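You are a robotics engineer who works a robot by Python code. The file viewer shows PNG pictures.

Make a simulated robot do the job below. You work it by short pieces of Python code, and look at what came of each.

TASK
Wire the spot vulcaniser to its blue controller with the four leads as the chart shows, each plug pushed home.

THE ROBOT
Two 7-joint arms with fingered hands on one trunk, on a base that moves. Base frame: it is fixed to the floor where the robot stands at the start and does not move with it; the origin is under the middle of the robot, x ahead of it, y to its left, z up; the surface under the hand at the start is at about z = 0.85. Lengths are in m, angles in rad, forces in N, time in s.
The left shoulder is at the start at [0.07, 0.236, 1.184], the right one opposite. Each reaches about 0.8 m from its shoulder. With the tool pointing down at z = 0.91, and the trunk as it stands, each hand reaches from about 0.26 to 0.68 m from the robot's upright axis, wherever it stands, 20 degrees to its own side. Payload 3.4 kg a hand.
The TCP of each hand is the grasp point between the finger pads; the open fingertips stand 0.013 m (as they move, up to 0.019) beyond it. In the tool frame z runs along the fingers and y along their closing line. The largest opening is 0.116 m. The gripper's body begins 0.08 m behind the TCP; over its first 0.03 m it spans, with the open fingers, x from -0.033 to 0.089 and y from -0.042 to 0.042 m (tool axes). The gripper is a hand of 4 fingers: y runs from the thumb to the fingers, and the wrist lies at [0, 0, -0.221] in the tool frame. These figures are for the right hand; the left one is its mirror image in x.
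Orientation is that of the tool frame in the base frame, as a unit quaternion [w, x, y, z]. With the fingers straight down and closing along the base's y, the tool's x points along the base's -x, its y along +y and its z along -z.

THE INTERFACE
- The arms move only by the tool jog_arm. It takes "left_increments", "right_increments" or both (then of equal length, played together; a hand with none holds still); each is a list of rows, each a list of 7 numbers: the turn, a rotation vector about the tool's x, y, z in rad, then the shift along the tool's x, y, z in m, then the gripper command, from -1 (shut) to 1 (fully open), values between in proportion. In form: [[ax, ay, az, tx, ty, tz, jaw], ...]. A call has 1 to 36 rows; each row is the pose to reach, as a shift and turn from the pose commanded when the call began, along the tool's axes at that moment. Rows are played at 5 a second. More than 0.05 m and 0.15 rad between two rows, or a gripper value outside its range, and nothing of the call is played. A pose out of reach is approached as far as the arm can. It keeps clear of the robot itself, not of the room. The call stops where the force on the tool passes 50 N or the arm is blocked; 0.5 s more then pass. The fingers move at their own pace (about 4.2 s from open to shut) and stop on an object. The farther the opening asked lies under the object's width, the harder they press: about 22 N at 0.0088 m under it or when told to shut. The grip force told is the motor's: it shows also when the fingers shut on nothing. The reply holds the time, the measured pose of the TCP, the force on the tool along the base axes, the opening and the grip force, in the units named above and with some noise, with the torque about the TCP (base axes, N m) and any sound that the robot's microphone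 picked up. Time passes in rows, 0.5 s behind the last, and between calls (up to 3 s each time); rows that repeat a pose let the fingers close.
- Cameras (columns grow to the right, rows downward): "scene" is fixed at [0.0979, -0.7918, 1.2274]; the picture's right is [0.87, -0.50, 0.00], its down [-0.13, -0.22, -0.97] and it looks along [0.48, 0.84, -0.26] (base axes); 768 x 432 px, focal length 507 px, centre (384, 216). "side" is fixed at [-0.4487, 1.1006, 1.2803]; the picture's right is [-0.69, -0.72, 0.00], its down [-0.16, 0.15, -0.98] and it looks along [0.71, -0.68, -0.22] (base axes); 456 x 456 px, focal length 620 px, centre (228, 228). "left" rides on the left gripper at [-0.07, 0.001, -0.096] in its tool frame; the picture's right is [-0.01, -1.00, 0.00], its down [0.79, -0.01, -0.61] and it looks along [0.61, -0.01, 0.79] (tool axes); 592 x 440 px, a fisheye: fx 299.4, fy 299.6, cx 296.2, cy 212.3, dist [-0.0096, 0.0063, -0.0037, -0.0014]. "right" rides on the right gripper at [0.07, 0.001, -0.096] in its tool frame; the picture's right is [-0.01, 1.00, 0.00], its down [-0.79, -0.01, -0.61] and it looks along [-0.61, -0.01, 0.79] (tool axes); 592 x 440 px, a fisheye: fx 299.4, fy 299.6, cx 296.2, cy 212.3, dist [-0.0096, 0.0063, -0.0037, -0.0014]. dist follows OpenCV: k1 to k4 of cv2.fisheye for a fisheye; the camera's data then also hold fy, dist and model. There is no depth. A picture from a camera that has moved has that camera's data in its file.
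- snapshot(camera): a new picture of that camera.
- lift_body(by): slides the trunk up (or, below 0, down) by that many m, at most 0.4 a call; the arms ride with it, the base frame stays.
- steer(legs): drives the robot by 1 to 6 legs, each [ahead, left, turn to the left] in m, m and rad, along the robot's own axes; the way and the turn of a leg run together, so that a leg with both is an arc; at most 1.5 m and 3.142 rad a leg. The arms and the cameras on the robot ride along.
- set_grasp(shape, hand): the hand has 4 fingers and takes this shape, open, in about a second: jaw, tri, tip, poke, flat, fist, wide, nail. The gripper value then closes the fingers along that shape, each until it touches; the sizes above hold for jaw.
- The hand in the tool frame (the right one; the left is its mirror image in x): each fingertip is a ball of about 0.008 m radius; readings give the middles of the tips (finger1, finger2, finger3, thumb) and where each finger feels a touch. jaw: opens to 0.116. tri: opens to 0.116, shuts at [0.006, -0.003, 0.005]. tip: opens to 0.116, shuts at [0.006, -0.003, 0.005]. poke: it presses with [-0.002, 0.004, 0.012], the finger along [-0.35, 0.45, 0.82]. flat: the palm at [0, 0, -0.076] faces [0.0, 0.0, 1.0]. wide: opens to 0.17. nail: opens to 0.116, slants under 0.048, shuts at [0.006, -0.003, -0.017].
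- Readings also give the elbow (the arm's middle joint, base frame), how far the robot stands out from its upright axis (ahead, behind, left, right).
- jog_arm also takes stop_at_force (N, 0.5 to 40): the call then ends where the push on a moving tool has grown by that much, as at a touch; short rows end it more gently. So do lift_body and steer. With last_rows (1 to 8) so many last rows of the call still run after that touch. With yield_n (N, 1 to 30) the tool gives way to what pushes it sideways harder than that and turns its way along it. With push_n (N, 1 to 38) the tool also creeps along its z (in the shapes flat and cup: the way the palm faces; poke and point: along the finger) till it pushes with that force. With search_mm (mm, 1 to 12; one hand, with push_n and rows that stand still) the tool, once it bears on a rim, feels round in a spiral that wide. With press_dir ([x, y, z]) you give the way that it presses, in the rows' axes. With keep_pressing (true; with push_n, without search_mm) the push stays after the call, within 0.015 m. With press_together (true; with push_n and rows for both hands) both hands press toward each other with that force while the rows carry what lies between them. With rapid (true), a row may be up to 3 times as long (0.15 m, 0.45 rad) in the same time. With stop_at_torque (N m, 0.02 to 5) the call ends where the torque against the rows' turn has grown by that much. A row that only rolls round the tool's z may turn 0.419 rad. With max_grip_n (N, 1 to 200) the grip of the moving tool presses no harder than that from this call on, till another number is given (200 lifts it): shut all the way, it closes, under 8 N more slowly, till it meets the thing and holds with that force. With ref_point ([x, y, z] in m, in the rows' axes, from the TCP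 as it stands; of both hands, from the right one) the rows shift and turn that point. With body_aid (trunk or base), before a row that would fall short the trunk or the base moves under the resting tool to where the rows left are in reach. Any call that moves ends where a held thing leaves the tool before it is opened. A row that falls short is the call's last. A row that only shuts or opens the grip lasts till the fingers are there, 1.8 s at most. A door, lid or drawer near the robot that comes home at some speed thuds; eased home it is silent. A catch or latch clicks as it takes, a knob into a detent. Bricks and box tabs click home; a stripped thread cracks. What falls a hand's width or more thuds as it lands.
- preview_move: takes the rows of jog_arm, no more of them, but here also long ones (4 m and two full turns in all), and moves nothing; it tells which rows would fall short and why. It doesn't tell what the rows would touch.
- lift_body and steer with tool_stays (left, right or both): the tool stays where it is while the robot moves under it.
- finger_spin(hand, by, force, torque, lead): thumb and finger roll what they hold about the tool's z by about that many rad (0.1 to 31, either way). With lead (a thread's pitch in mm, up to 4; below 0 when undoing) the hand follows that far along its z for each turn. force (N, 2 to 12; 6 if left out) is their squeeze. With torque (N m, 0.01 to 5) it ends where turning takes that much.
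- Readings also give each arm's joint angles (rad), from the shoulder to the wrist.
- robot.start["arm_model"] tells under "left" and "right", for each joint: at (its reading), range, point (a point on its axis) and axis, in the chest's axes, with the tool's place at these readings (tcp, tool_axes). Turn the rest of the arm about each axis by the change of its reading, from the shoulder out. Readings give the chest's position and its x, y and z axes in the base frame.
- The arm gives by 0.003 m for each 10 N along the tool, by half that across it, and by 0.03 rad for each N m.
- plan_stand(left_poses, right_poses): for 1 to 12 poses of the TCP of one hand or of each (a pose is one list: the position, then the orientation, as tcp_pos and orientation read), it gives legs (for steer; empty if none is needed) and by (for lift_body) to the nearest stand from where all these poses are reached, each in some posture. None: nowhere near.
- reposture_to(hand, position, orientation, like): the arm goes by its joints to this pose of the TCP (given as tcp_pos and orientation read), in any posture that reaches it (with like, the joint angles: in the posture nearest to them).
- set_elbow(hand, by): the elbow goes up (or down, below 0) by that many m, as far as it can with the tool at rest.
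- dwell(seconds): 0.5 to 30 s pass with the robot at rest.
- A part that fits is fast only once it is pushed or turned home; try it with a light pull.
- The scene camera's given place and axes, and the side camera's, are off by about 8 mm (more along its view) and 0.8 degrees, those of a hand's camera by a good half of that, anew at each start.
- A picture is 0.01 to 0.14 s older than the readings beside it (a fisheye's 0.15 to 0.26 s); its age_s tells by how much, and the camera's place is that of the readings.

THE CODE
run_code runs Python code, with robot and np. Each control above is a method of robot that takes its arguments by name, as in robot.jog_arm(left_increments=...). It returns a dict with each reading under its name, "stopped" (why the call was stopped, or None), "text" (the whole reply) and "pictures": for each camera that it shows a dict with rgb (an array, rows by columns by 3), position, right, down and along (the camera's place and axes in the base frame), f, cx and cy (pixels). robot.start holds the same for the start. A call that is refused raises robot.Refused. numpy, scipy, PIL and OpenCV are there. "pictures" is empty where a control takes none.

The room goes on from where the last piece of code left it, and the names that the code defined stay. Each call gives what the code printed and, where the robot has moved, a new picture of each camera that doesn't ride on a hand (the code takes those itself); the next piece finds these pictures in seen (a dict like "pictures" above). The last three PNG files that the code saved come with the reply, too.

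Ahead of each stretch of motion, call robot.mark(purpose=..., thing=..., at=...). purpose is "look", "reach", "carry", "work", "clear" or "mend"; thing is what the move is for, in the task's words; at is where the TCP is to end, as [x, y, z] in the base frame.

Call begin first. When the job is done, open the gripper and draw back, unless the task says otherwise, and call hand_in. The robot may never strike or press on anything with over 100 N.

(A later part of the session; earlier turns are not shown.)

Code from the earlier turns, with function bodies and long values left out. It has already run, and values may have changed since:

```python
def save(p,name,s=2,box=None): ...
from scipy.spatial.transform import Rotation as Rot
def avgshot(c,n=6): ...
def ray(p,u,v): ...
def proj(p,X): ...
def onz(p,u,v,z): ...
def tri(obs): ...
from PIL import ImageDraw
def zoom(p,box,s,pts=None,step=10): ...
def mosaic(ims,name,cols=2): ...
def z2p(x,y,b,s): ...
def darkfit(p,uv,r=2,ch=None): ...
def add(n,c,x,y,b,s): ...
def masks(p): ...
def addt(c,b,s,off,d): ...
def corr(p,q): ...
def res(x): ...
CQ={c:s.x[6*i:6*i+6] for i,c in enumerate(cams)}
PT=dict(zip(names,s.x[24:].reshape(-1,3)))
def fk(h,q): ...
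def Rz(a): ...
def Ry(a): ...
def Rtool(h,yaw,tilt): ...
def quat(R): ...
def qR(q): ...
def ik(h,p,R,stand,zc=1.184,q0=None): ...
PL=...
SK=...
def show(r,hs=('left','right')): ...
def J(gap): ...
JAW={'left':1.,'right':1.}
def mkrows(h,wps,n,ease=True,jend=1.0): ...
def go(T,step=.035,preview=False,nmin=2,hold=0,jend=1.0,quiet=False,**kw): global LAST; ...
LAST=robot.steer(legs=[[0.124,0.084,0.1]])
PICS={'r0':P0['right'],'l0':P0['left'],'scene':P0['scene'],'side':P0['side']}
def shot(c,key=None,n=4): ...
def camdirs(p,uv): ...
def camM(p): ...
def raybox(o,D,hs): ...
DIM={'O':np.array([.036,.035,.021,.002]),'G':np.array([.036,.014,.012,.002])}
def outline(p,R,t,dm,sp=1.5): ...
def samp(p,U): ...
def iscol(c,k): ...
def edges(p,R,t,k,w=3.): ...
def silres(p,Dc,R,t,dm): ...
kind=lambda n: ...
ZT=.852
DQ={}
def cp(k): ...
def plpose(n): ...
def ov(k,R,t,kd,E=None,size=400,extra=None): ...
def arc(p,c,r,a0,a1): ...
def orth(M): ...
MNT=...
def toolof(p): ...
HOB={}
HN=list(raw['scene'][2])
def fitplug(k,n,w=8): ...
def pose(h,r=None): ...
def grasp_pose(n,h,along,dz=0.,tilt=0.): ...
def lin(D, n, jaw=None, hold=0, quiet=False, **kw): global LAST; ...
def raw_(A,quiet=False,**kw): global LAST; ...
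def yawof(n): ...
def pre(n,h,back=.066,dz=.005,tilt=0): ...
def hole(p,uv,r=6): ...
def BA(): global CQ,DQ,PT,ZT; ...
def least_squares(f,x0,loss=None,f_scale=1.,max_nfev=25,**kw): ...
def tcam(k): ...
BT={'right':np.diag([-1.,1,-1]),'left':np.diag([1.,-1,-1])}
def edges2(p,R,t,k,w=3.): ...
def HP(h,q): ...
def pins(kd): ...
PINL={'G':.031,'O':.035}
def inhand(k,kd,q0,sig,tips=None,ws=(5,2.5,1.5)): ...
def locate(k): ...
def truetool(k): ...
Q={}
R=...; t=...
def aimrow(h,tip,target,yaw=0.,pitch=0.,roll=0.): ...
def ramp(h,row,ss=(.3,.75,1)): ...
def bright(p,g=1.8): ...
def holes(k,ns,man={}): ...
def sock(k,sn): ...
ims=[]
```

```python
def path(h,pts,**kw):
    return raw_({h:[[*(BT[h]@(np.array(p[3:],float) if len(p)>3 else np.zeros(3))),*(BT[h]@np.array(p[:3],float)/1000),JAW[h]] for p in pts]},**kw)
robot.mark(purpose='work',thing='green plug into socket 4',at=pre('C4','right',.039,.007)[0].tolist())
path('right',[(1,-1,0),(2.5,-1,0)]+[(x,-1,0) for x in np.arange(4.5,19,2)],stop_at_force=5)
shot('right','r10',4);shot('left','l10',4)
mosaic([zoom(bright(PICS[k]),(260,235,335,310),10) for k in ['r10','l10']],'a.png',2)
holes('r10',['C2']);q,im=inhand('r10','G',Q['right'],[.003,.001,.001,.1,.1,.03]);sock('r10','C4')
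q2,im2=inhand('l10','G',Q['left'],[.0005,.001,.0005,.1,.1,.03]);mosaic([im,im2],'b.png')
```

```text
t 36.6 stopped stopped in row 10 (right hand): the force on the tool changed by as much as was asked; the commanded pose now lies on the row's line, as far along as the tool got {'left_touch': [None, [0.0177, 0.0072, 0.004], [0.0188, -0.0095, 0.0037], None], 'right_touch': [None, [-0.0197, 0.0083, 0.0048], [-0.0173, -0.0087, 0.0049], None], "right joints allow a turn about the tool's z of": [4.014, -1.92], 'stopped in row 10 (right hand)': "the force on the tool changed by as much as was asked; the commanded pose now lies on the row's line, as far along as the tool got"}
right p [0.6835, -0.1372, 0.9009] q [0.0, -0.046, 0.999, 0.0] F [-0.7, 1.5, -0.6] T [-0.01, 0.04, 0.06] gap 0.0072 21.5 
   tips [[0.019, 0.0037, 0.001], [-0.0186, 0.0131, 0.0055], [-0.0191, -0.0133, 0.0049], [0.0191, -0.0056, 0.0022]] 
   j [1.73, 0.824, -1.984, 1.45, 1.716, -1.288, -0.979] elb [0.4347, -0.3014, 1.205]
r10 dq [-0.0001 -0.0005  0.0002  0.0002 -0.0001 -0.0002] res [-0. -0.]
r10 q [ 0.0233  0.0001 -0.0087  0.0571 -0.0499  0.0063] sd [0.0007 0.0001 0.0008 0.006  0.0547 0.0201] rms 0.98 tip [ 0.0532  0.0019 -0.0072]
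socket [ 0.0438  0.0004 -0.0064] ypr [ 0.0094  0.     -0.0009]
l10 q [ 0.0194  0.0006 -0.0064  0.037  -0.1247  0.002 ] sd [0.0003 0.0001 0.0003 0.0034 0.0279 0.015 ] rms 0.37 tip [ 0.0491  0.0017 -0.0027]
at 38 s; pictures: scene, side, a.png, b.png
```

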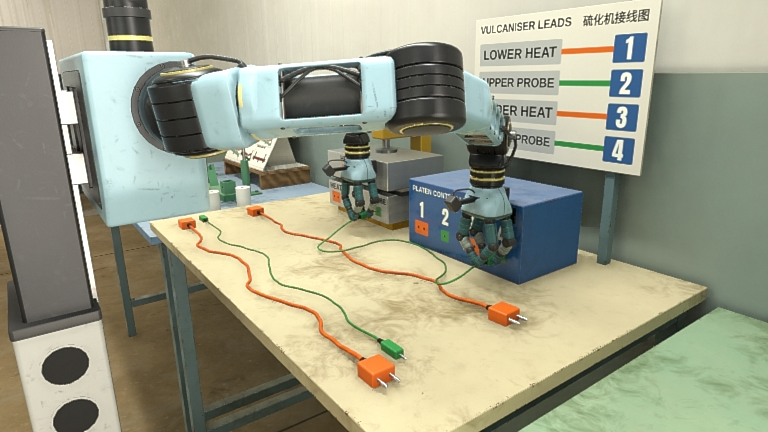

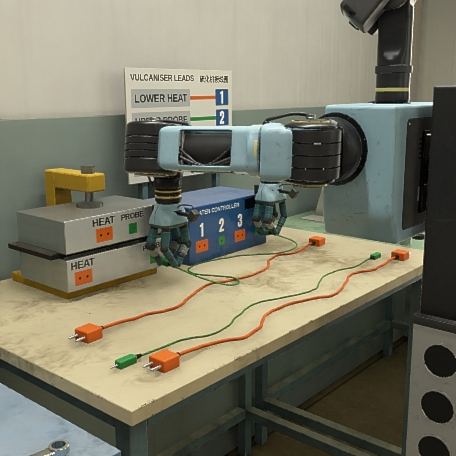

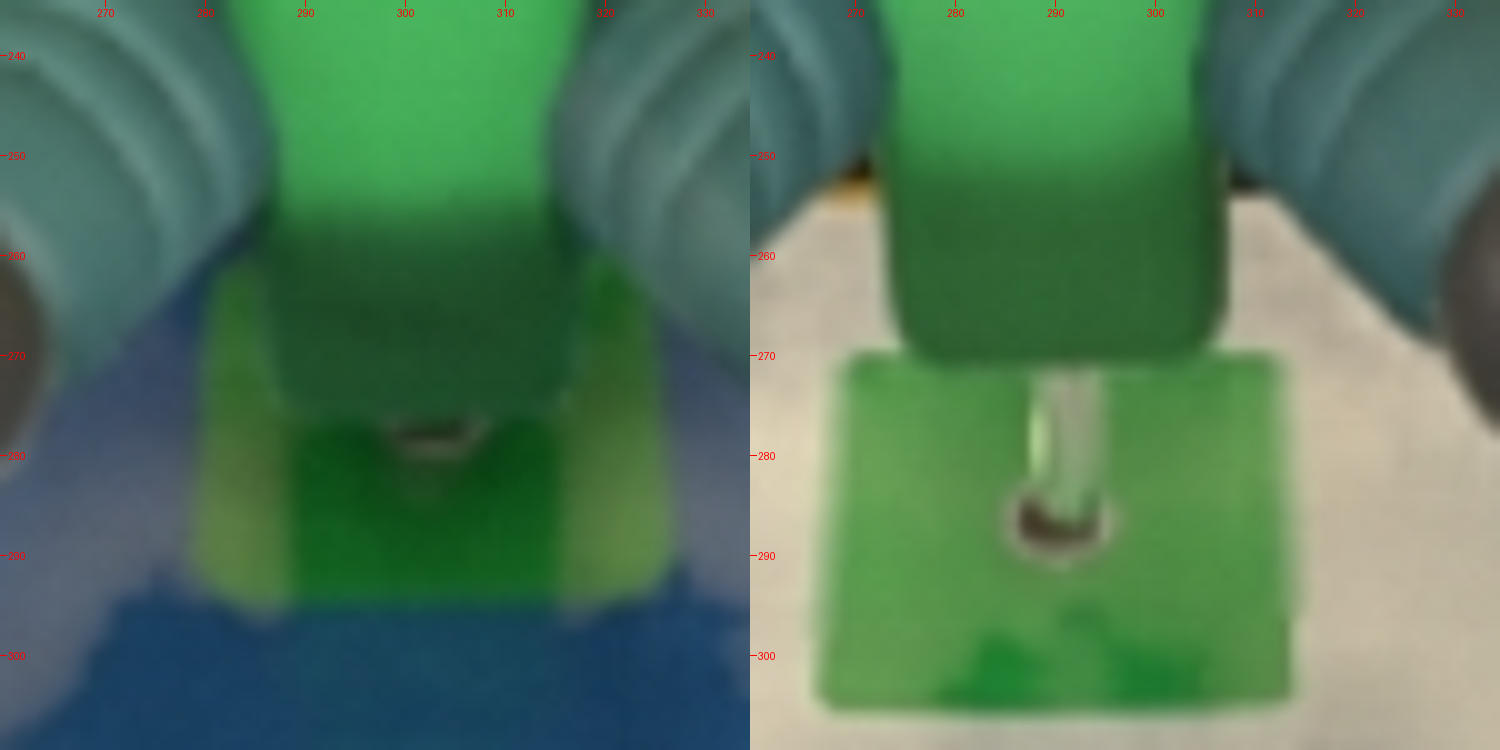

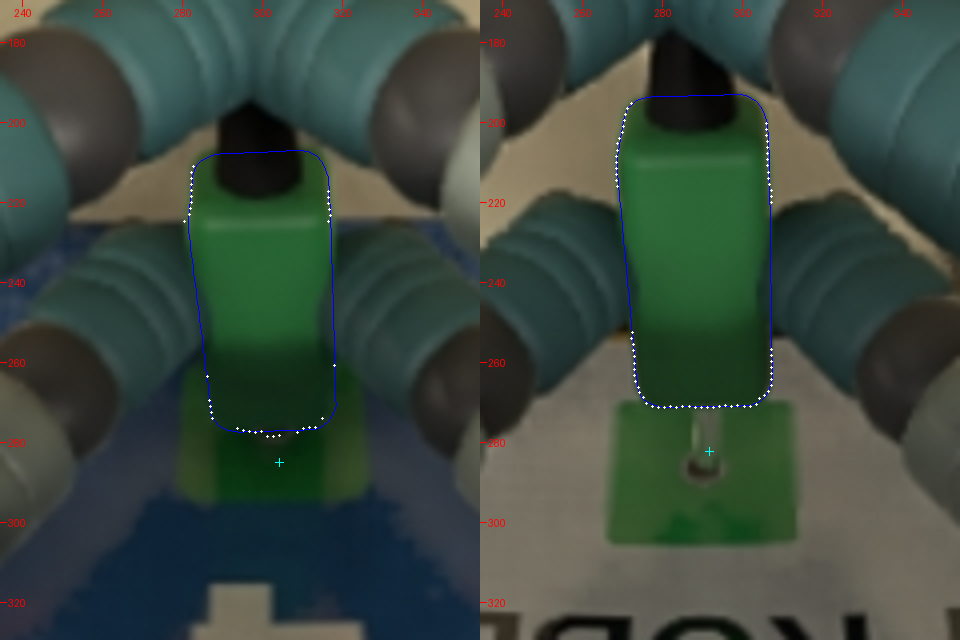

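```python
r=path('right',[(x,.4,.3) for x in [1.2,2.4,3.6,4.8,6,7,7,7]],stop_at_force=20)
shot('right','r11',4)
robot.mark(purpose='work',thing='green plug into lower probe socket',at=pre('LP','left',.037,.006)[0].tolist())
path('left',[(1,-.6,-1.5),(2.5,-.6,-1.7),(4.5,-.6,-1.7),(6.5,-.6,-1.6),(8.5,-.5,-.8),(10.5,-.4,0),(12.5,-.3,.8),(14.5,-.2,1.1),(16.5,-.2,1.1)],stop_at_force=5)
shot('left','l11',4)
mosaic([zoom(bright(PICS[k]),(250,180,345,310),7) for k in ['r11','l11']],'a.png',2)
holes('r11',['C2']);sock('r11','C4');holes('l11',['C1a','C1b','LHa','LHb']);sock('l11','LP')
```

```text
t 41.8 stopped None {'left_mean force': [-0.07, 0.0, -0.04], 'left_touch': [None, [0.017, 0.0068, 0.0043], [0.0192, -0.0086, 0.0037], None], 'right_mean force': [-8.83, -1.06, 0.92], 'right_touch': [None, [-0.0182, 0.0078, 0.0043], [-0.0185, -0.008, 0.005], None], "right joints allow a turn about the tool's z of": [4.014, -1.92]}
right p [0.6868, -0.1363, 0.9017] q [-0.001, -0.045, 0.999, -0.001] F [-7.6, -1.2, 0.8] T [-0.03, 0.03, 0.02] gap 0.0072 21.9 
   tips [[0.019, 0.0037, 0.001], [-0.0186, 0.0131, 0.0055], [-0.0191, -0.0133, 0.0049], [0.0191, -0.0056, 0.0022]] 
   j [1.717, 0.798, -1.977, 1.408, 1.724, -1.293, -0.993] elb [0.438, -0.2912, 1.2053]
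t 44.5 stopped stopped in row 9 (left hand): the force on the tool changed by as much as was asked; the commanded pose now lies on the row's line, as far along as the tool got {'left_touch': [None, [0.018, 0.0082, 0.0051], [0.0184, -0.0074, 0.0044], None], 'right_touch': [None, [-0.0194, 0.0086, 0.0053], [-0.0187, -0.0078, 0.0047], None], "left joints allow a turn about the tool's z of": [2.269, -3.665], 'stopped in row 9 (left hand)': "the force on the tool changed by as much as was asked; the commanded pose now lies on the row's line, as far along as the tool got"}
left p [0.6431, 0.2556, 0.9039] q [0.001, 0.999, 0.037, -0.003] F [3.5, -0.4, -1.3] T [0.02, 0.02, -0.01] gap 0.0 19.7 
   tips [[-0.0192, 0.0072, 0.0058], [0.0189, 0.013, 0.0052], [0.0189, -0.0132, 0.0038], [-0.0193, -0.0035, 0.0045]] 
   j [1.581, 0.45, -1.77, 1.36, 1.625, -1.386, -0.693] elb [0.4135, 0.4479, 1.1782]
r11 dq [-0.0002 -0.0006  0.0003  0.0002 -0.0002 -0.0002] res [-0. -0.]
socket [ 0.0396 -0.0001 -0.0063] ypr [ 0.0118 -0.0013  0.0016]
l11 dq [-0.0008  0.0003  0.0009 -0.0001 -0.0013 -0.0016] res [ 0.  -0.  -0.   0.1 -0.  -0.  -0.  -0. ]
socket [ 0.0442  0.0012 -0.0039] ypr [ 0.0274 -0.0043  0.0011]
at 44 s; pictures: scene, side, a.png
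```

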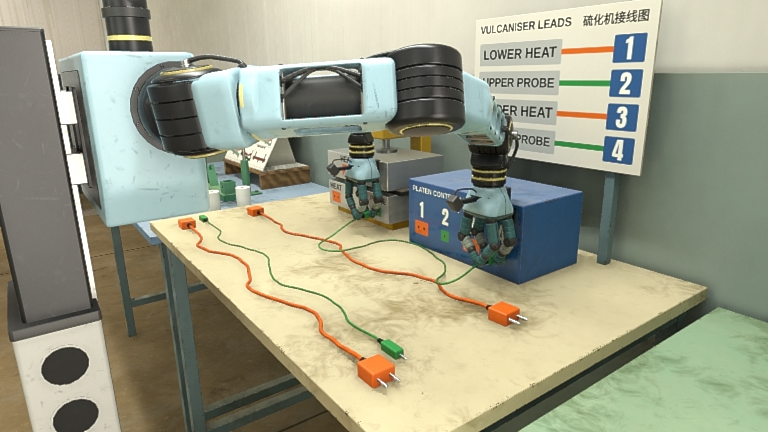

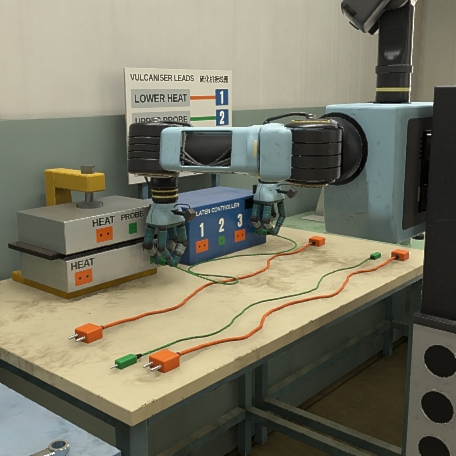

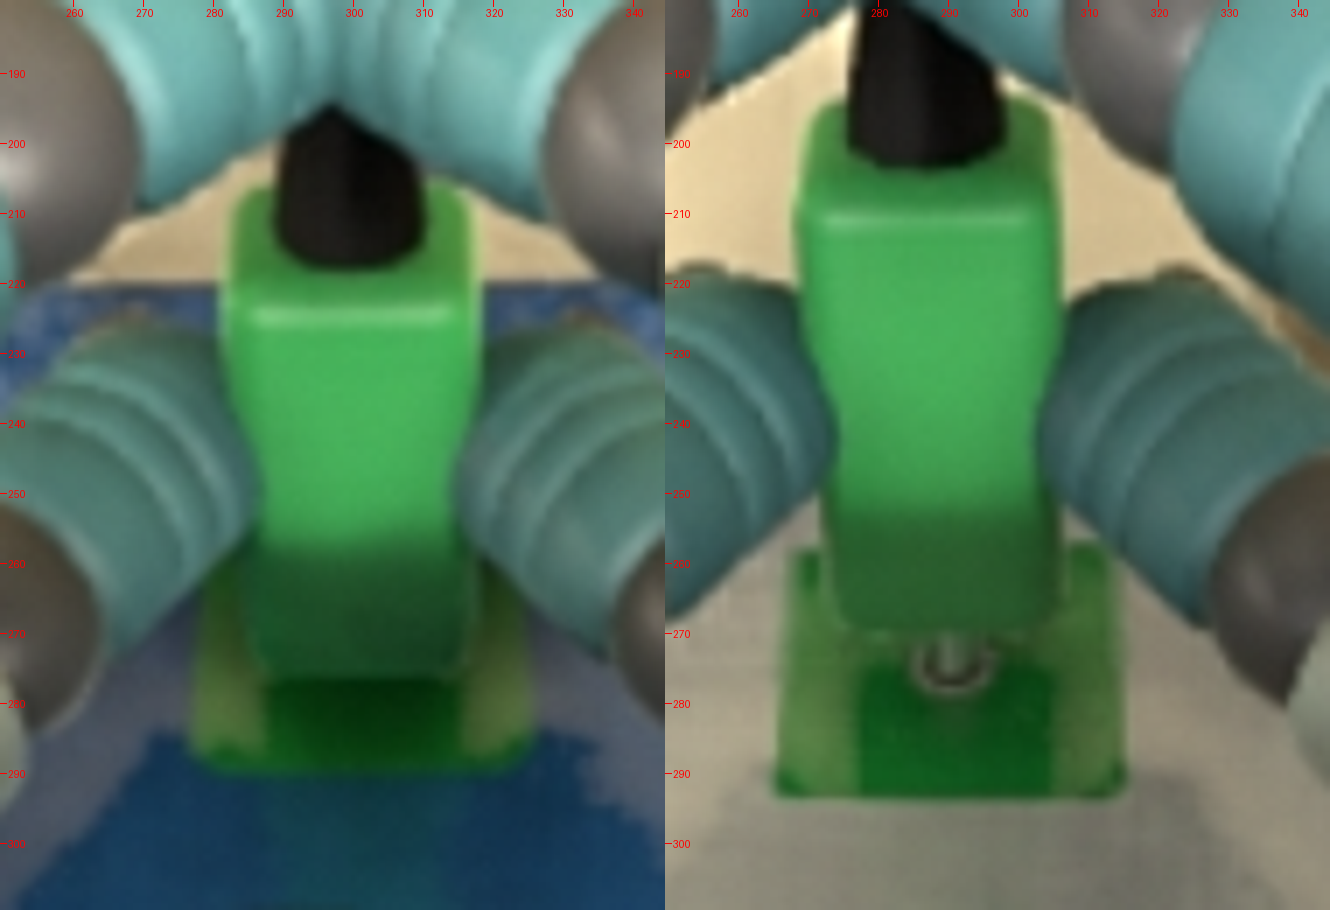

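```python
def rowsf(h,pts): return [[0,0,0,*(BT[h]@np.array(p[:3],float)/1000),JAW[h] if len(p)<4 else p[3]] for p in pts]
r=raw_({'left':rowsf('left',[(2,0,.6),(4,0,1),(6,0,1.2),(8,0,1.2),(10,0,1.2),(11.5,0,1.2),(13,0,1.2),(13,0,1.2),(13,0,1.2)]),'right':rowsf('right',[(x,0,0) for x in [0,0,0,0,.7,1.4,2,2,2]])},stop_at_force=24)
shot('right','r12',4);shot('left','l12',4)
mosaic([zoom(bright(PICS[k]),(250,180,345,310),7) for k in ['r12','l12']],'a.png',2)
holes('r12',['C2']);sock('r12','C4');holes('l12',['C1a','C1b','LHa','LHb']);sock('l12','LP');print(r['text'][-600:])
```

```text
t 46.4 stopped None {'left_mean force': [-11.01, -0.65, -3.74], 'left_touch': [None, [0.0177, 0.0076, 0.0044], [0.019, -0.0071, 0.0043], None], 'right_mean force': [-7.05, -0.97, 0.74], 'right_touch': [None, [-0.0191, 0.0083, 0.0047], [-0.0185, -0.0082, 0.0047], None], "left joints allow a turn about the tool's z of": [2.269, -3.665], "right joints allow a turn about the tool's z of": [4.014, -1.92], 'heard': 'snap'}
left p [0.6505, 0.2544, 0.9053] q [-0.001, 0.999, 0.036, -0.006] F [-12.1, -1.0, -4.0] T [-0.04, 0.36, -0.02] gap 0.0 22.2 
   tips [[-0.0192, 0.0072, 0.0058], [0.0189, 0.013, 0.0052], [0.0189, -0.0132, 0.0038], [-0.0194, -0.0039, 0.0039]] 
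   j [1.573, 0.415, -1.759, 1.279, 1.634, -1.401, -0.738] elb [0.4164, 0.4416, 1.1787]
right p [0.687, -0.1362, 0.9018] q [-0.001, -0.044, 0.999, -0.001] F [-6.4, -0.4, 1.0] T [-0.02, 0.03, -0.02] gap 0.0072 21.8 
   tips [[0.019, 0.0037, 0.001], [-0.0186, 0.0131, 0.0055], [-0.0191, -0.0133, 0.0049], [0.0191, -0.0056, 0.0022]] 
   j [1.712, 0.791, -1.976, 1.395, 1.728, -1.295, -0.998] elb [0.4387, -0.292, 1.2034]
r12 dq [-0.0002 -0.0007  0.0004  0.0003 -0.0002 -0.0002] res [-0. -0.]
socket [ 0.0395 -0.0001 -0.0062] ypr [ 0.0128 -0.0025  0.002 ]
l12 dq [-0.0006 -0.0012 -0.0011  0.0003 -0.0008 -0.0028] res [-0.  0. -0.  0.  0. -0. -0. -0.]
socket [ 0.0371  0.0012 -0.0059] ypr [ 0.0296 -0.0138 -0.0024]
.0056, 0.0022]]
right_touch: [-, [-0.0191, 0.0083, 0.0047], [-0.0185, -0.0082, 0.0047], -]
right_joint angles: [1.712, 0.791, -1.976, 1.395, 1.728, -1.295, -0.998]
right_elbow: [0.4387, -0.292, 1.2034]
left joints allow a turn about the tool's z of: [2.269, -3.665]
right joints allow a turn about the tool's z of: [4.014, -1.92]
trunk travel left (down, up): [-0.691, 0.249]
robot x, y, heading: [0.1209, 0.0879, 0.099]
stands out: [0.599, 0.263, 0.391, 0.485]
chest position: [0.119, 0.0897, 1.1844]
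chest axes: [[0.9951, 0.0988, 0.0001], [-0.0988, 0.9951, 0.0004], [0.0, -0.0004, 1.0]]
heard: snap
at 46 s; pictures: scene, side, a.png
```

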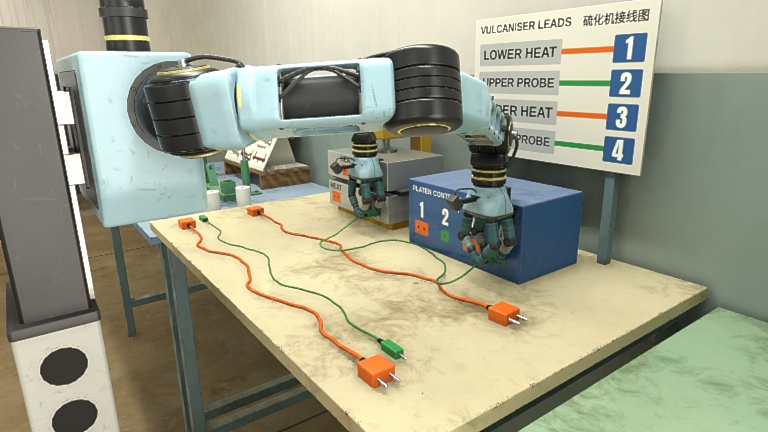

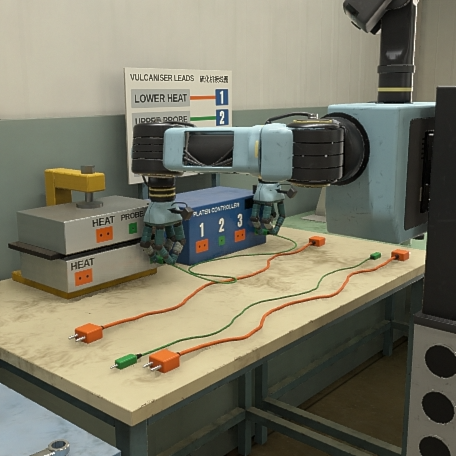

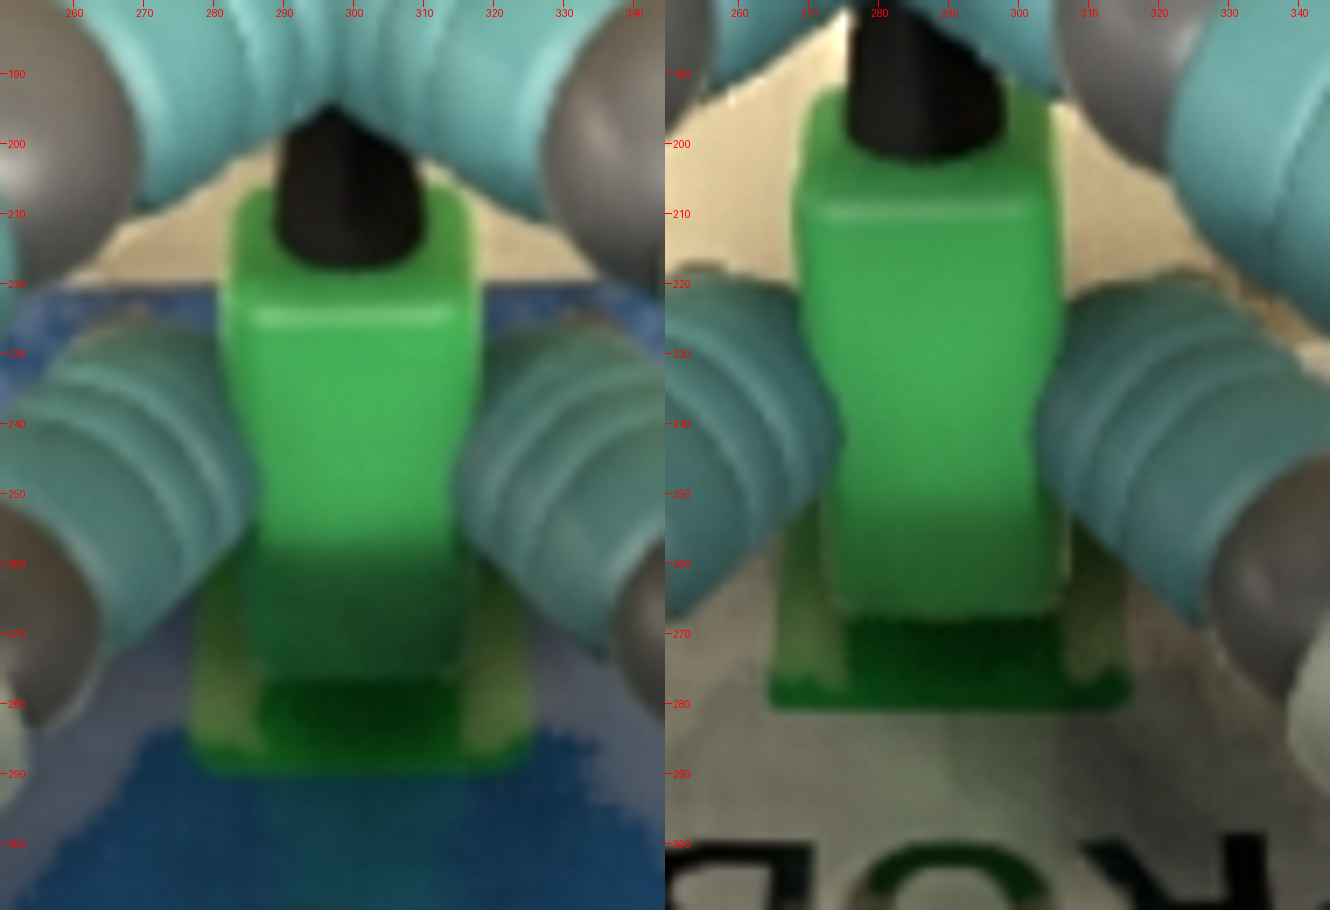

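```python
r=raw_({'left':rowsf('left',[(-2,0,-.5),(-4,0,-1),(-5.5,0,-1),(-5.5,0,-1),(-5.5,0,-1)]),'right':rowsf('right',[(x,0,0) for x in [1,2,3,3,3]])})
shot('right','r13',4);shot('left','l13',4)
mosaic([zoom(bright(PICS[k]),(250,180,345,310),7) for k in ['r13','l13']],'a.png',2)
holes('r13',['C2']);sock('r13','C4');holes('l13',['C1a','C1b','LHa','LHb']);sock('l13','LP');print(r['chest position'])
```

```text
t 47.5 stopped None {'left_mean force': [2.9, -0.2, -1.54], 'left_touch': [None, [0.0184, 0.0074, 0.0045], [0.0183, -0.0083, 0.0041], None], 'right_mean force': [-13.91, -0.08, 3.04], 'right_touch': [None, [-0.0185, 0.0084, 0.0052], [-0.0186, -0.0083, 0.0053], None], "left joints allow a turn about the tool's z of": [2.269, -3.665], "right joints allow a turn about the tool's z of": [4.014, -1.92], 'heard': 'snap'}
left p [0.649, 0.2553, 0.9045] q [-0.001, 0.999, 0.036, -0.002] F [4.0, -0.4, -1.5] T [-0.03, 0.16, -0.04] gap 0.0 21.7 
   tips [[-0.0192, 0.0072, 0.0058], [0.0189, 0.013, 0.0052], [0.0189, -0.0132, 0.0038], [-0.0194, -0.0039, 0.0039]] 
   j [1.574, 0.429, -1.759, 1.311, 1.623, -1.391, -0.721] elb [0.4153, 0.4419, 1.1795]
right p [0.69, -0.1362, 0.9015] q [-0.003, -0.045, 0.999, -0.001] F [-13.5, 0.0, 2.4] T [0.02, 0.02, -0.01] gap 0.0072 21.8 
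   tips [[0.019, 0.0037, 0.001], [-0.0186, 0.0131, 0.0055], [-0.0191, -0.0133, 0.0049], [0.0191, -0.0056, 0.0022]] 
   j [1.71, 0.787, -1.972, 1.386, 1.73, -1.299, -1.004] elb [0.4403, -0.2915, 1.205]
r13 dq [-0.0004 -0.001   0.0006  0.0004 -0.0004 -0.0003] res [-0. -0.]
socket [ 0.0378  0.0001 -0.0062] ypr [ 0.0139 -0.0078  0.0028]
l13 dq [-0.0011 -0.0001 -0.      0.     -0.0009 -0.0006] res [-0. -0.  0.  0.  0. -0. -0. -0.]
socket [ 0.0372  0.0009 -0.0056] ypr [ 0.0292 -0.0016 -0.0004]
[0.1213, 0.0894, 1.1831]
at 48 s; pictures: scene, side, a.png
```

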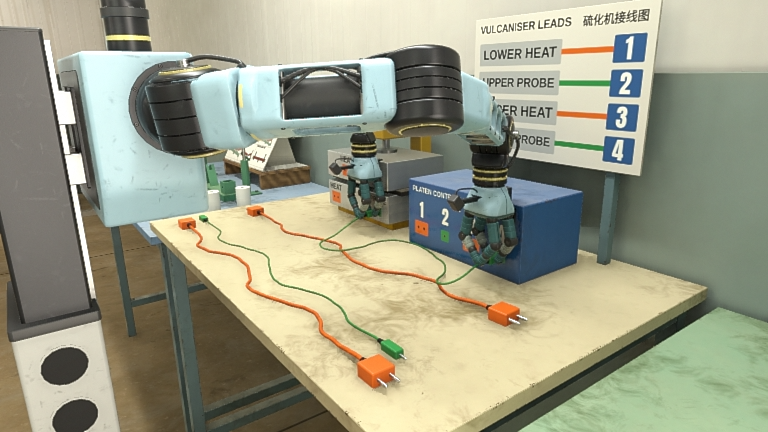

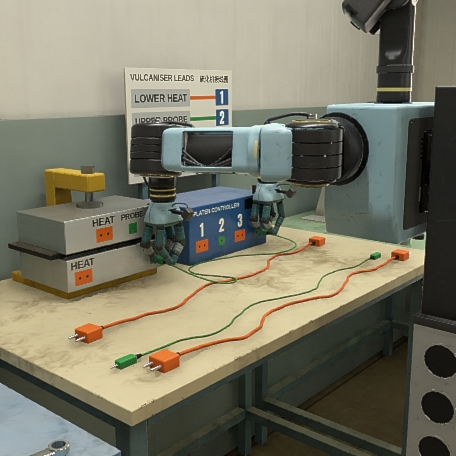

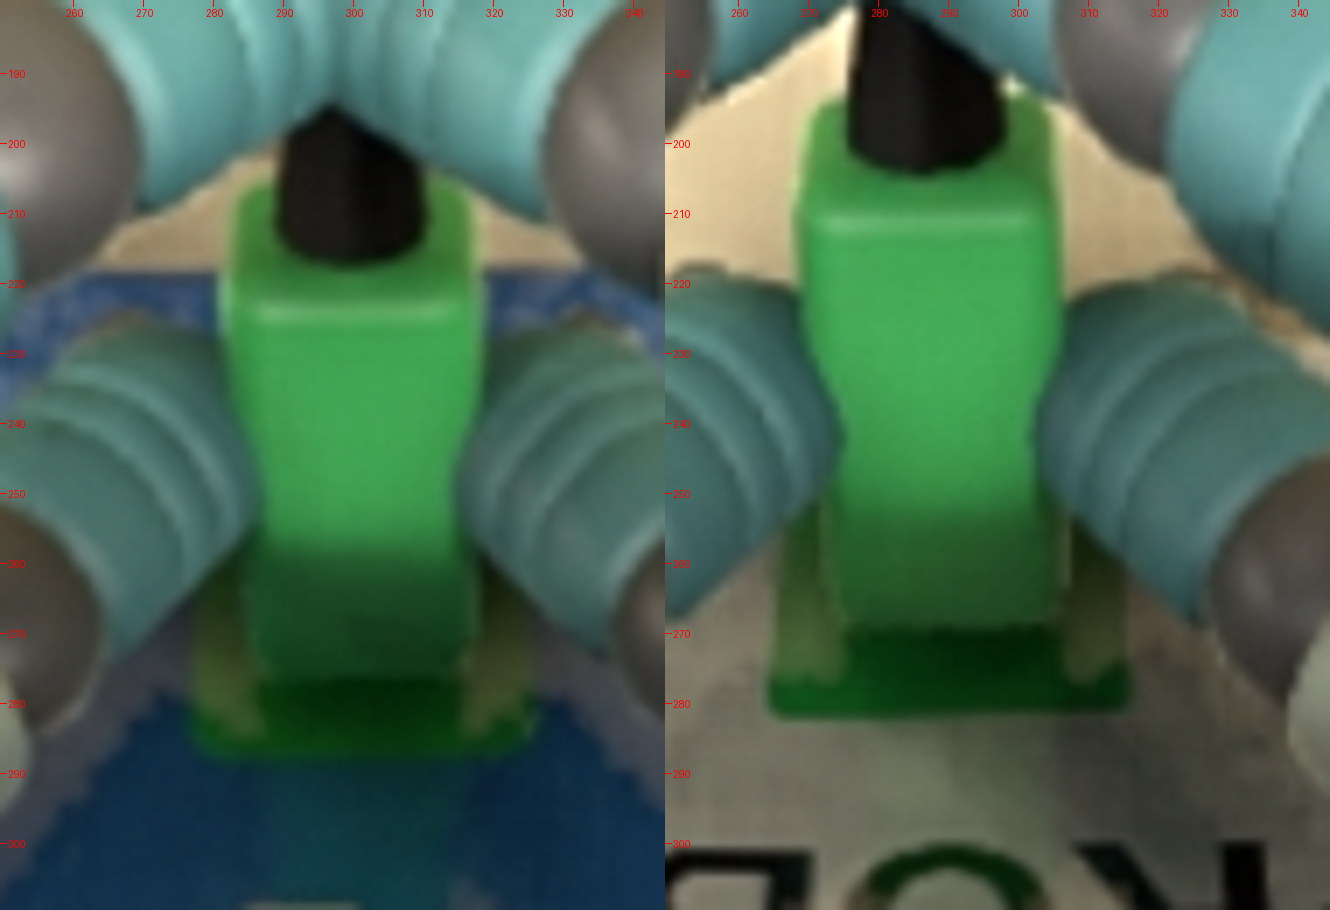

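```python
robot.mark(purpose='work',thing='green plug in socket 4, light pull',at=pose('right')[0].tolist())
r=raw_({'left':rowsf('left',[(.5,0,0),(1,0,-.3),(1,0,-.3),(1,0,-.3),(1,0,-.3)]),'right':rowsf('right',[(x,0,.5) for x in [-2.5,-5,-7,-7,-7]])})
shot('right','r14',4)
mosaic([zoom(bright(PICS[k]),(250,180,345,310),7) for k in ['r13','r14']],'a.png',2)
holes('r14',['C2']);sock('r14','C4')
q,E=fitplug('r14','CR');print(q-PL['CR'])
```

```text
t 48.6 stopped None {'left_mean force': [-4.1, 0.11, 1.3], 'left_touch': [None, [0.0178, 0.0082, 0.0035], [0.0192, -0.0084, 0.0048], None], 'right_mean force': [4.78, 0.51, -0.41], 'right_touch': [None, [-0.0185, 0.0076, 0.005], [-0.0182, -0.008, 0.0052], None], "left joints allow a turn about the tool's z of": [2.269, -3.665], "right joints allow a turn about the tool's z of": [4.014, -1.92]}
left p [0.6494, 0.2551, 0.9041] q [0.0, 0.999, 0.037, -0.002] F [-3.3, 0.1, 0.6] T [-0.04, 0.17, -0.03] gap 0.0 21.9 
   tips [[-0.0192, 0.0072, 0.0058], [0.0184, 0.012, 0.0038], [0.0189, -0.0132, 0.0038], [-0.0194, -0.0039, 0.0039]] 
   j [1.576, 0.433, -1.759, 1.319, 1.621, -1.395, -0.714] elb [0.4151, 0.4467, 1.1823]
right p [0.6879, -0.1361, 0.9024] q [0.0, -0.043, 0.999, 0.0] F [5.8, 1.3, -0.4] T [-0.02, -0.02, 0.04] gap 0.0072 21.9 
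   tips [[0.019, 0.0037, 0.001], [-0.0186, 0.0131, 0.0055], [-0.0191, -0.0133, 0.0049], [0.0191, -0.0056, 0.0022]] 
   j [1.717, 0.808, -1.972, 1.422, 1.717, -1.295, -0.986] elb [0.4396, -0.2964, 1.2047]
r14 dq [-0.0009 -0.0009  0.0013  0.0004 -0.0007 -0.0003] res [-0. -0.]
socket [ 0.0389 -0.0003 -0.0066] ypr [ 0.0142 -0.0009  0.0013]
[ 0.0002  0.0002 -0.0007]
at 49 s; pictures: scene, side, a.png
```

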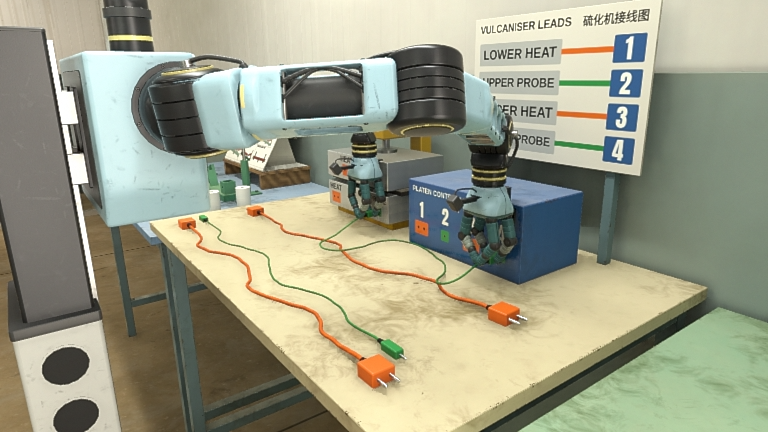

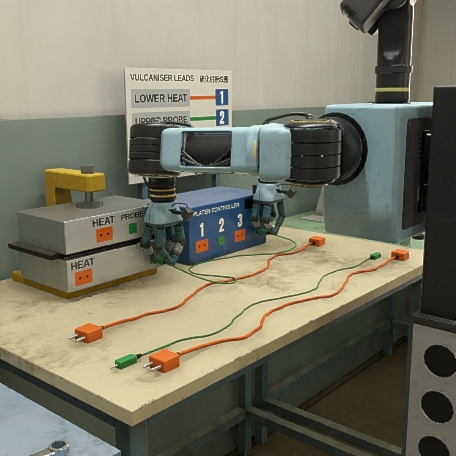

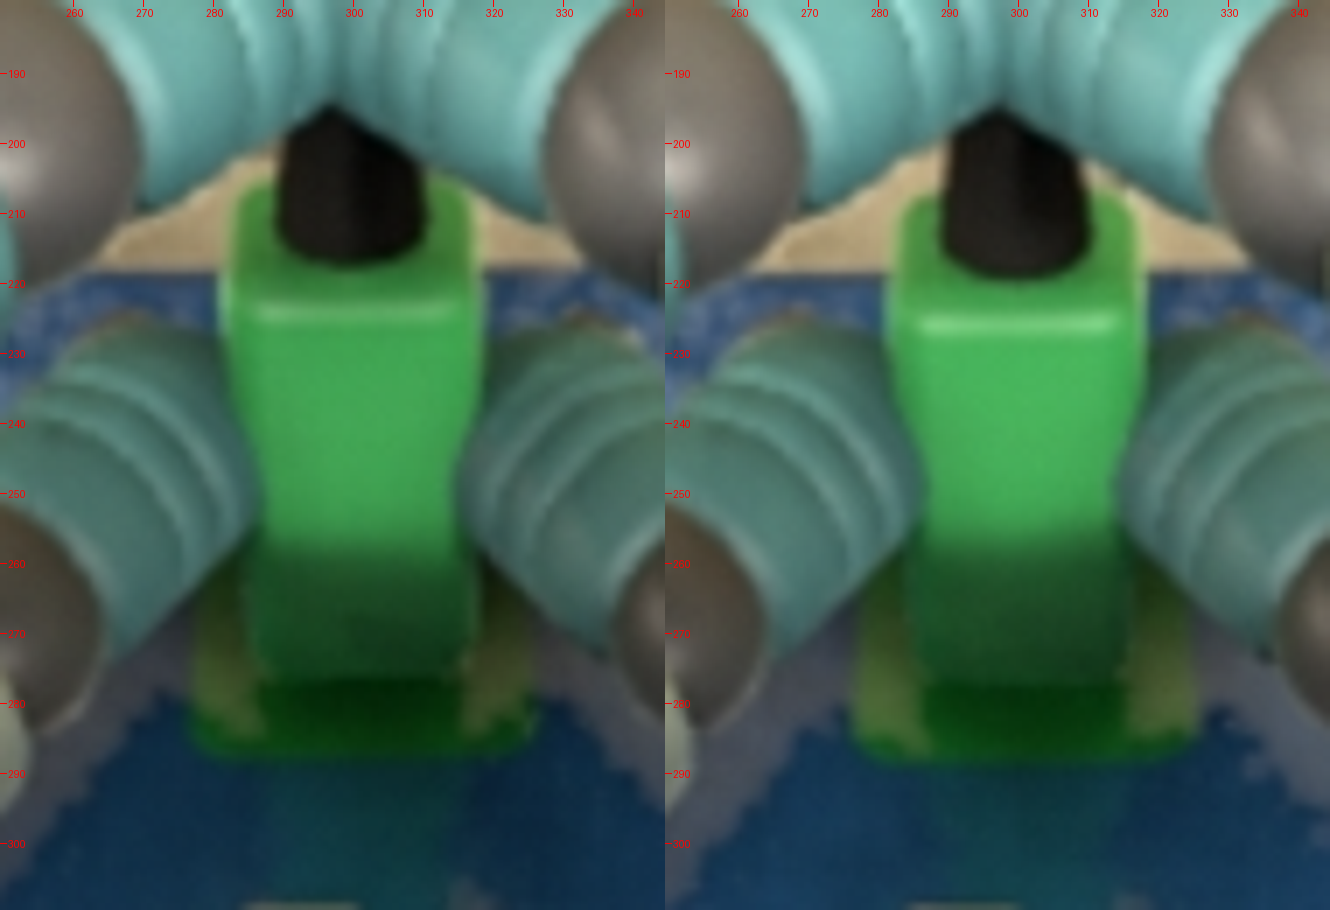

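```python
robot.mark(purpose='clear',thing='green plugs in socket 4 and lower probe',at=pose('right')[0].tolist())
j=J(.034)
raw_({'left':rowsf('left',[(-1,0,0,j)]*4+[(-2,0,1,j)]),'right':rowsf('right',[(1,0,0,j)]*4+[(0,0,1,j)])})
pr_,Rr=grasp_pose('CR','right',-.023,.0028);pl_,Rl=grasp_pose('CL','left',-.023,.0028)
T={'right':[((0.675,-0.138,0.93),Rtool('right',.09,0),J(.045)),((0.632,-0.195,0.935),Rtool('right',-.8,0),J(.052)),(pr_+[0,0,.035],Rr),(pr_,Rr)],
   'left':[((0.634,0.253,0.933),Rtool('left',.08,0),J(.045)),((0.53,0.43,0.945),Rtool('left',1.1,0),J(.052)),(pl_+[0,0,.035],Rl),(pl_,Rl)]}
if min(LAST['left_finger_gap'],LAST['right_finger_gap'])>.025:
    robot.mark(purpose='reach',thing='far orange lead, its two plugs',at=pr_.tolist())
    go(T,step=.038)
    shot('right','r15');shot('left','l15')
    def relplug(k,n):
        q,E=fitplug(k,n);t,R=toolof(PICS[k]);h=PICS[k]['cam'];v=np.r_[BT[h]@R.T@(np.r_[q[:2],ZT+DIM[kind(n)][2]/2]-t),Rot.from_matrix(BT[h]@R.T@Rz(q[2])).as_euler('ZYX')]
        return inhand(k,kind(n),v,[.003,.003,.0015,.1,.003,.003])
    (qr,i1),(ql,i2)=relplug('r15','CR'),relplug('l15','CL');mosaic([i1,i2],'a.png')
    shot('scene','s15');shot('side','d15');mosaic([zoom(PICS['s15'],(320,160,530,300),5),zoom(PICS['d15'],(90,190,300,310),5)],'b.png',1)
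```

```text
t 50.2 stopped None {"left joints allow a turn about the tool's z of": [2.269, -3.665], "right joints allow a turn about the tool's z of": [4.014, -1.92]}
left p [0.6487, 0.2559, 0.9046] q [-0.001, 0.999, 0.037, 0.0] F [0.1, 1.1, 0.0] T [0.03, 0.0, -0.04] gap 0.0355 0.1 
   tips [[-0.0198, 0.0239, 0.0037], [0.019, 0.0259, 0.0041], [0.0191, -0.0257, 0.0038], [-0.0195, -0.0252, 0.0044]] 
   j [1.578, 0.442, -1.759, 1.34, 1.616, -1.391, -0.702] elb [0.4127, 0.4466, 1.1806]
right p [0.6863, -0.1352, 0.9027] q [-0.002, -0.045, 0.999, 0.0] F [0.2, -0.2, -0.4] T [0.03, -0.01, 0.01] gap 0.0341 0.0 
   tips [[0.019, 0.0246, 0.0039], [-0.0191, 0.0252, 0.0052], [-0.0185, -0.0258, 0.0045], [0.0192, -0.0245, 0.0054]] 
   j [1.719, 0.812, -1.97, 1.428, 1.717, -1.3, -0.984] elb [0.4359, -0.2976, 1.2045]
t 55.2 stopped None {"left joints allow a turn about the tool's z of": [3.491, -2.443], "right joints allow a turn about the tool's z of": [2.618, -3.316]}
right p [0.6121, -0.2392, 0.8664] q [0.0, 0.641, 0.767, 0.0] F [0.1, 0.0, 0.7] T [0.03, 0.03, 0.02] gap 0.0512 0.2 
   tips [[0.0191, 0.0337, 0.0039], [-0.0188, 0.0327, 0.0045], [-0.0189, -0.033, 0.004], [0.0192, -0.0343, 0.005]] 
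   j [1.749, 1.211, -2.086, 1.712, 1.583, -1.216, 0.405] elb [0.3559, -0.3727, 1.1907]
left p [0.4732, 0.5444, 0.8639] q [0.002, 0.642, 0.767, -0.002] F [0.3, 0.4, 0.4] T [0.01, 0.02, -0.01] gap 0.052 0.0 
   tips [[-0.0194, 0.0337, 0.0036], [0.0188, 0.0339, 0.0039], [0.0187, -0.0338, 0.0036], [-0.0188, -0.0343, 0.0045]] 
   j [1.531, 1.501, -1.836, 1.892, 1.471, -1.278, 0.483] elb [0.1842, 0.6027, 1.1743]
r15 q [ 0.0233  0.0009 -0.0051  0.0006  0.0011  0.0009] sd [0.0001 0.     0.0001 0.0035 0.0029 0.0027] rms 0.33 tip [ 0.0583  0.0009 -0.0051]
l15 q [ 0.0243 -0.0006 -0.0038 -0.004  -0.0045  0.0035] sd [0.0001 0.     0.0001 0.0034 0.0029 0.0031] rms 0.34 tip [ 0.0593 -0.0008 -0.0036]
at 55 s; pictures: scene, side, a.png, b.png
```

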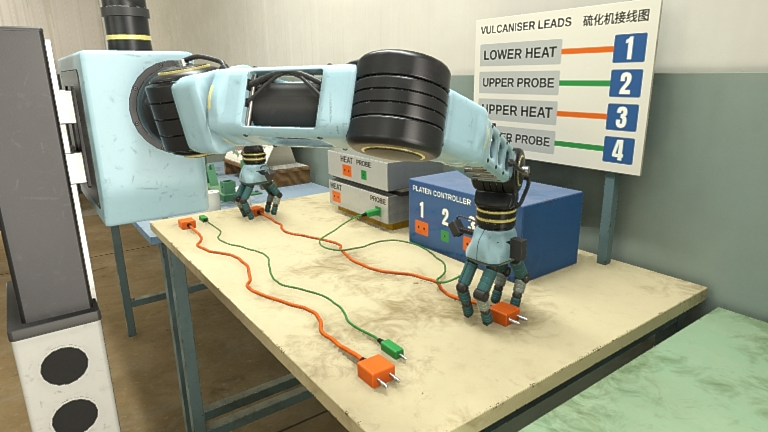

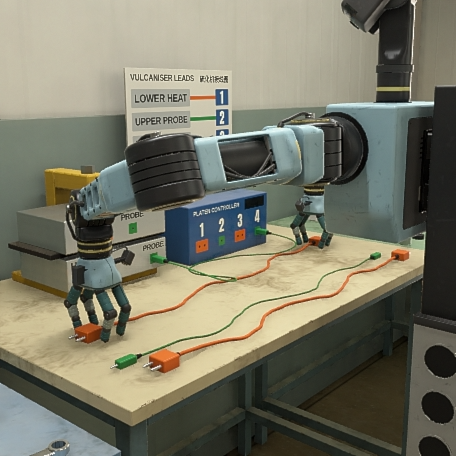

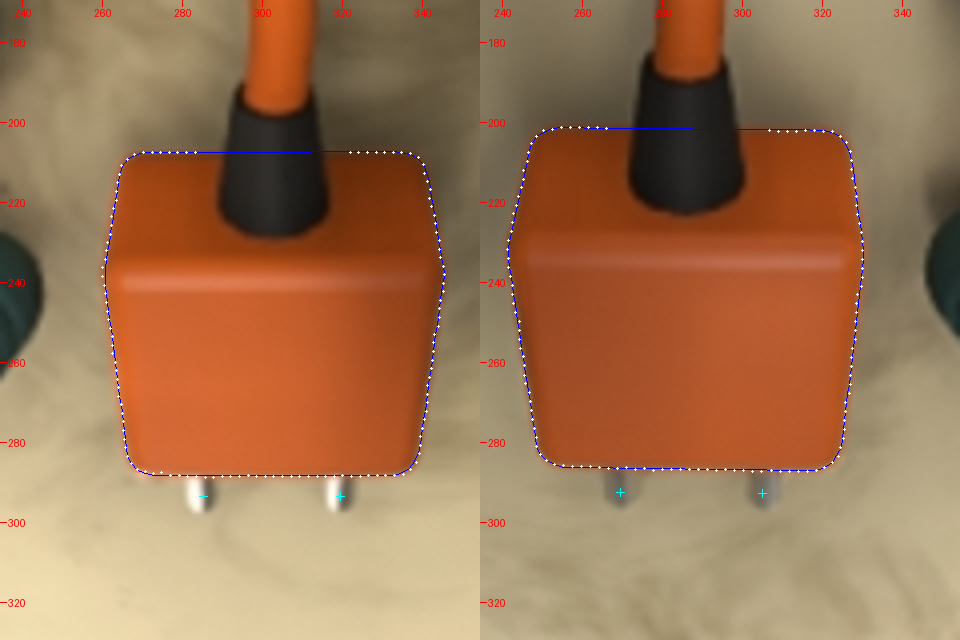

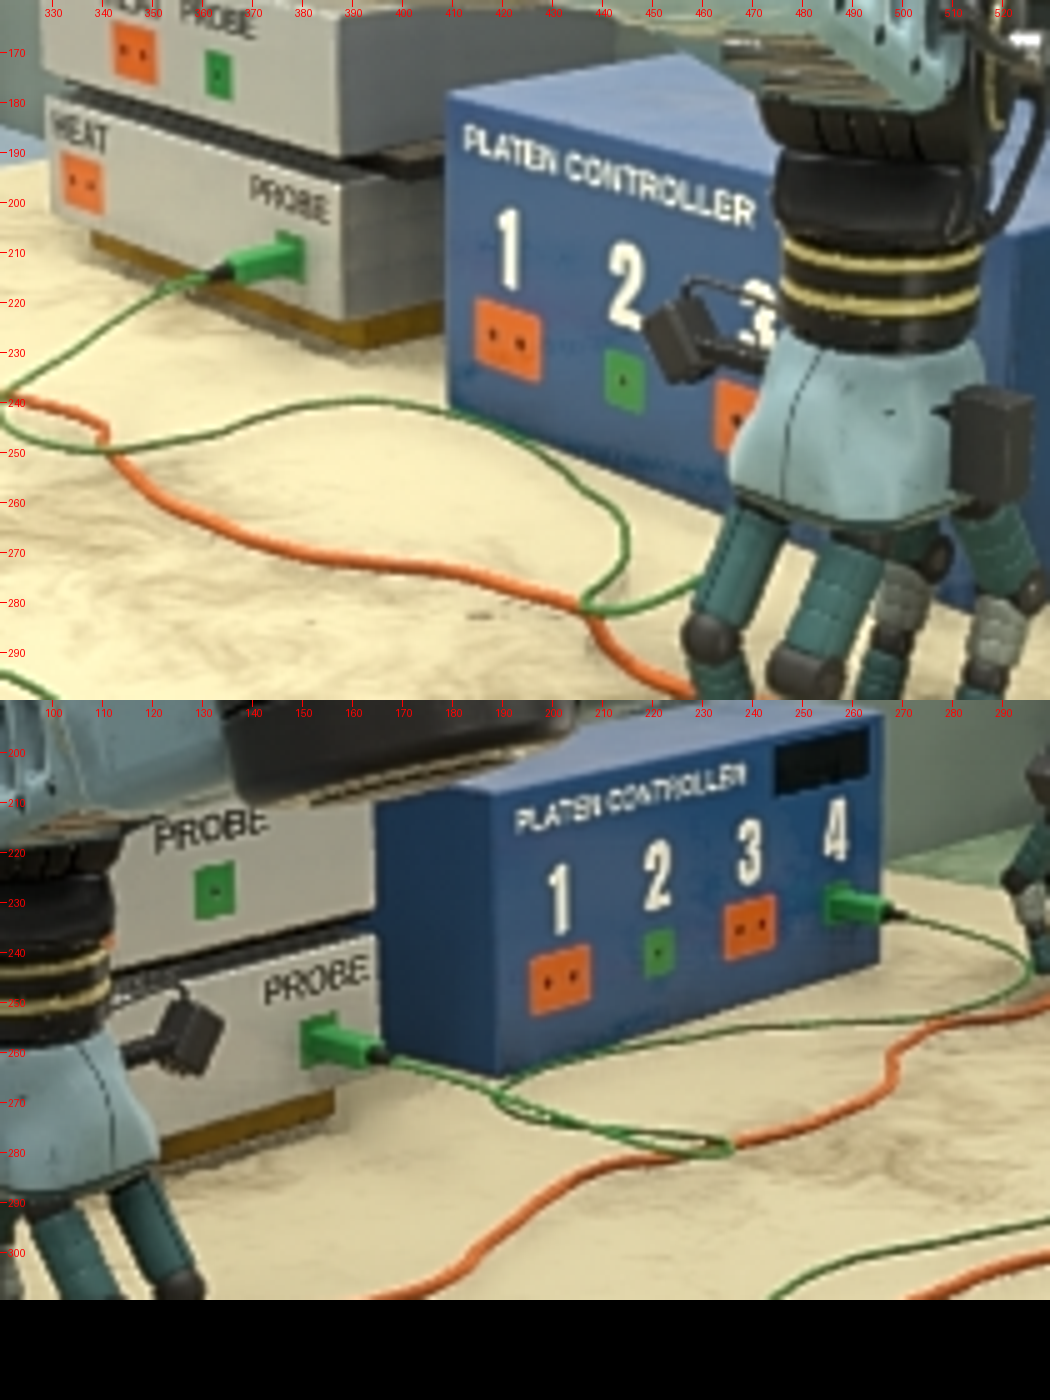

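```python
j=J(.023)
raw_({'left':rowsf('left',[(1,-.6,0,j)]*4),'right':rowsf('right',[(0,.9,-.7,j)]*4)})
shot('right','r16');shot('left','l16')
qr,i1=inhand('r16','O',qr,[.002,.002,.002,.1,.03,.03]);ql,i2=inhand('l16','O',ql,[.002,.002,.002,.1,.03,.03]);mosaic([i1,i2],'a.png')
mosaic([zoom(PICS[k],(150,0,450,340),2.5,step=50) for k in ['r16','l16']],'b.png')
```

```text
t 56.9 stopped stopped in row 4 (right hand): the held thing left the tool; the commanded pose is now the measured one {'left_mean force': [-0.07, 0.06, 0.24], 'left_touch': [None, [0.0192, 0.0179, 0.0048], [0.0184, -0.0178, 0.0055], None], 'right_mean force': [-0.02, -0.02, 0.92], 'right_touch': [None, [-0.019, 0.0173, 0.006], [-0.0189, -0.0181, 0.0065], None], "left joints allow a turn about the tool's z of": [3.491, -2.443], "right joints allow a turn about the tool's z of": [2.618, -3.316], 'stopped in row 4 (right hand)': 'the held thing left the tool; the commanded pose is now the measured one'}
left p [0.4735, 0.5468, 0.8655] q [0.002, 0.642, 0.767, -0.002] F [-0.1, -0.1, 2.3] T [0.01, 0.01, -0.05] gap 0.0219 0.1 
   tips [[-0.0188, 0.014, 0.0035], [0.0187, 0.0239, 0.0045], [0.0187, -0.024, 0.0054], [-0.0188, -0.0153, 0.0044]] 
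   j [1.531, 1.499, -1.834, 1.883, 1.475, -1.279, 0.476] elb [0.1841, 0.6061, 1.1763]
right p [0.6142, -0.2395, 0.8662] q [0.001, 0.641, 0.767, 0.0] F [0.6, -0.1, 1.9] T [-0.04, 0.02, 0.01] gap 0.0227 0.2 
   tips [[0.0194, 0.0196, 0.0053], [-0.0196, 0.0235, 0.0062], [-0.0181, -0.024, 0.0058], [0.0189, -0.0192, 0.0047]] 
   j [1.745, 1.206, -2.084, 1.705, 1.585, -1.216, 0.403] elb [0.3583, -0.3734, 1.1937]
r16 q [ 0.0222 -0.0004 -0.0037  0.0063  0.0307  0.0035] sd [0.0002 0.     0.0003 0.0068 0.0125 0.0085] rms 0.53 tip [ 0.0572 -0.0002 -0.0047]
l16 q [ 0.023   0.0001 -0.0025  0.0013 -0.0076  0.0009] sd [0.0002 0.     0.0002 0.0066 0.0135 0.0083] rms 0.44 tip [ 0.058   0.0002 -0.0023]
at 57 s; pictures: scene, side, a.png, b.png
```

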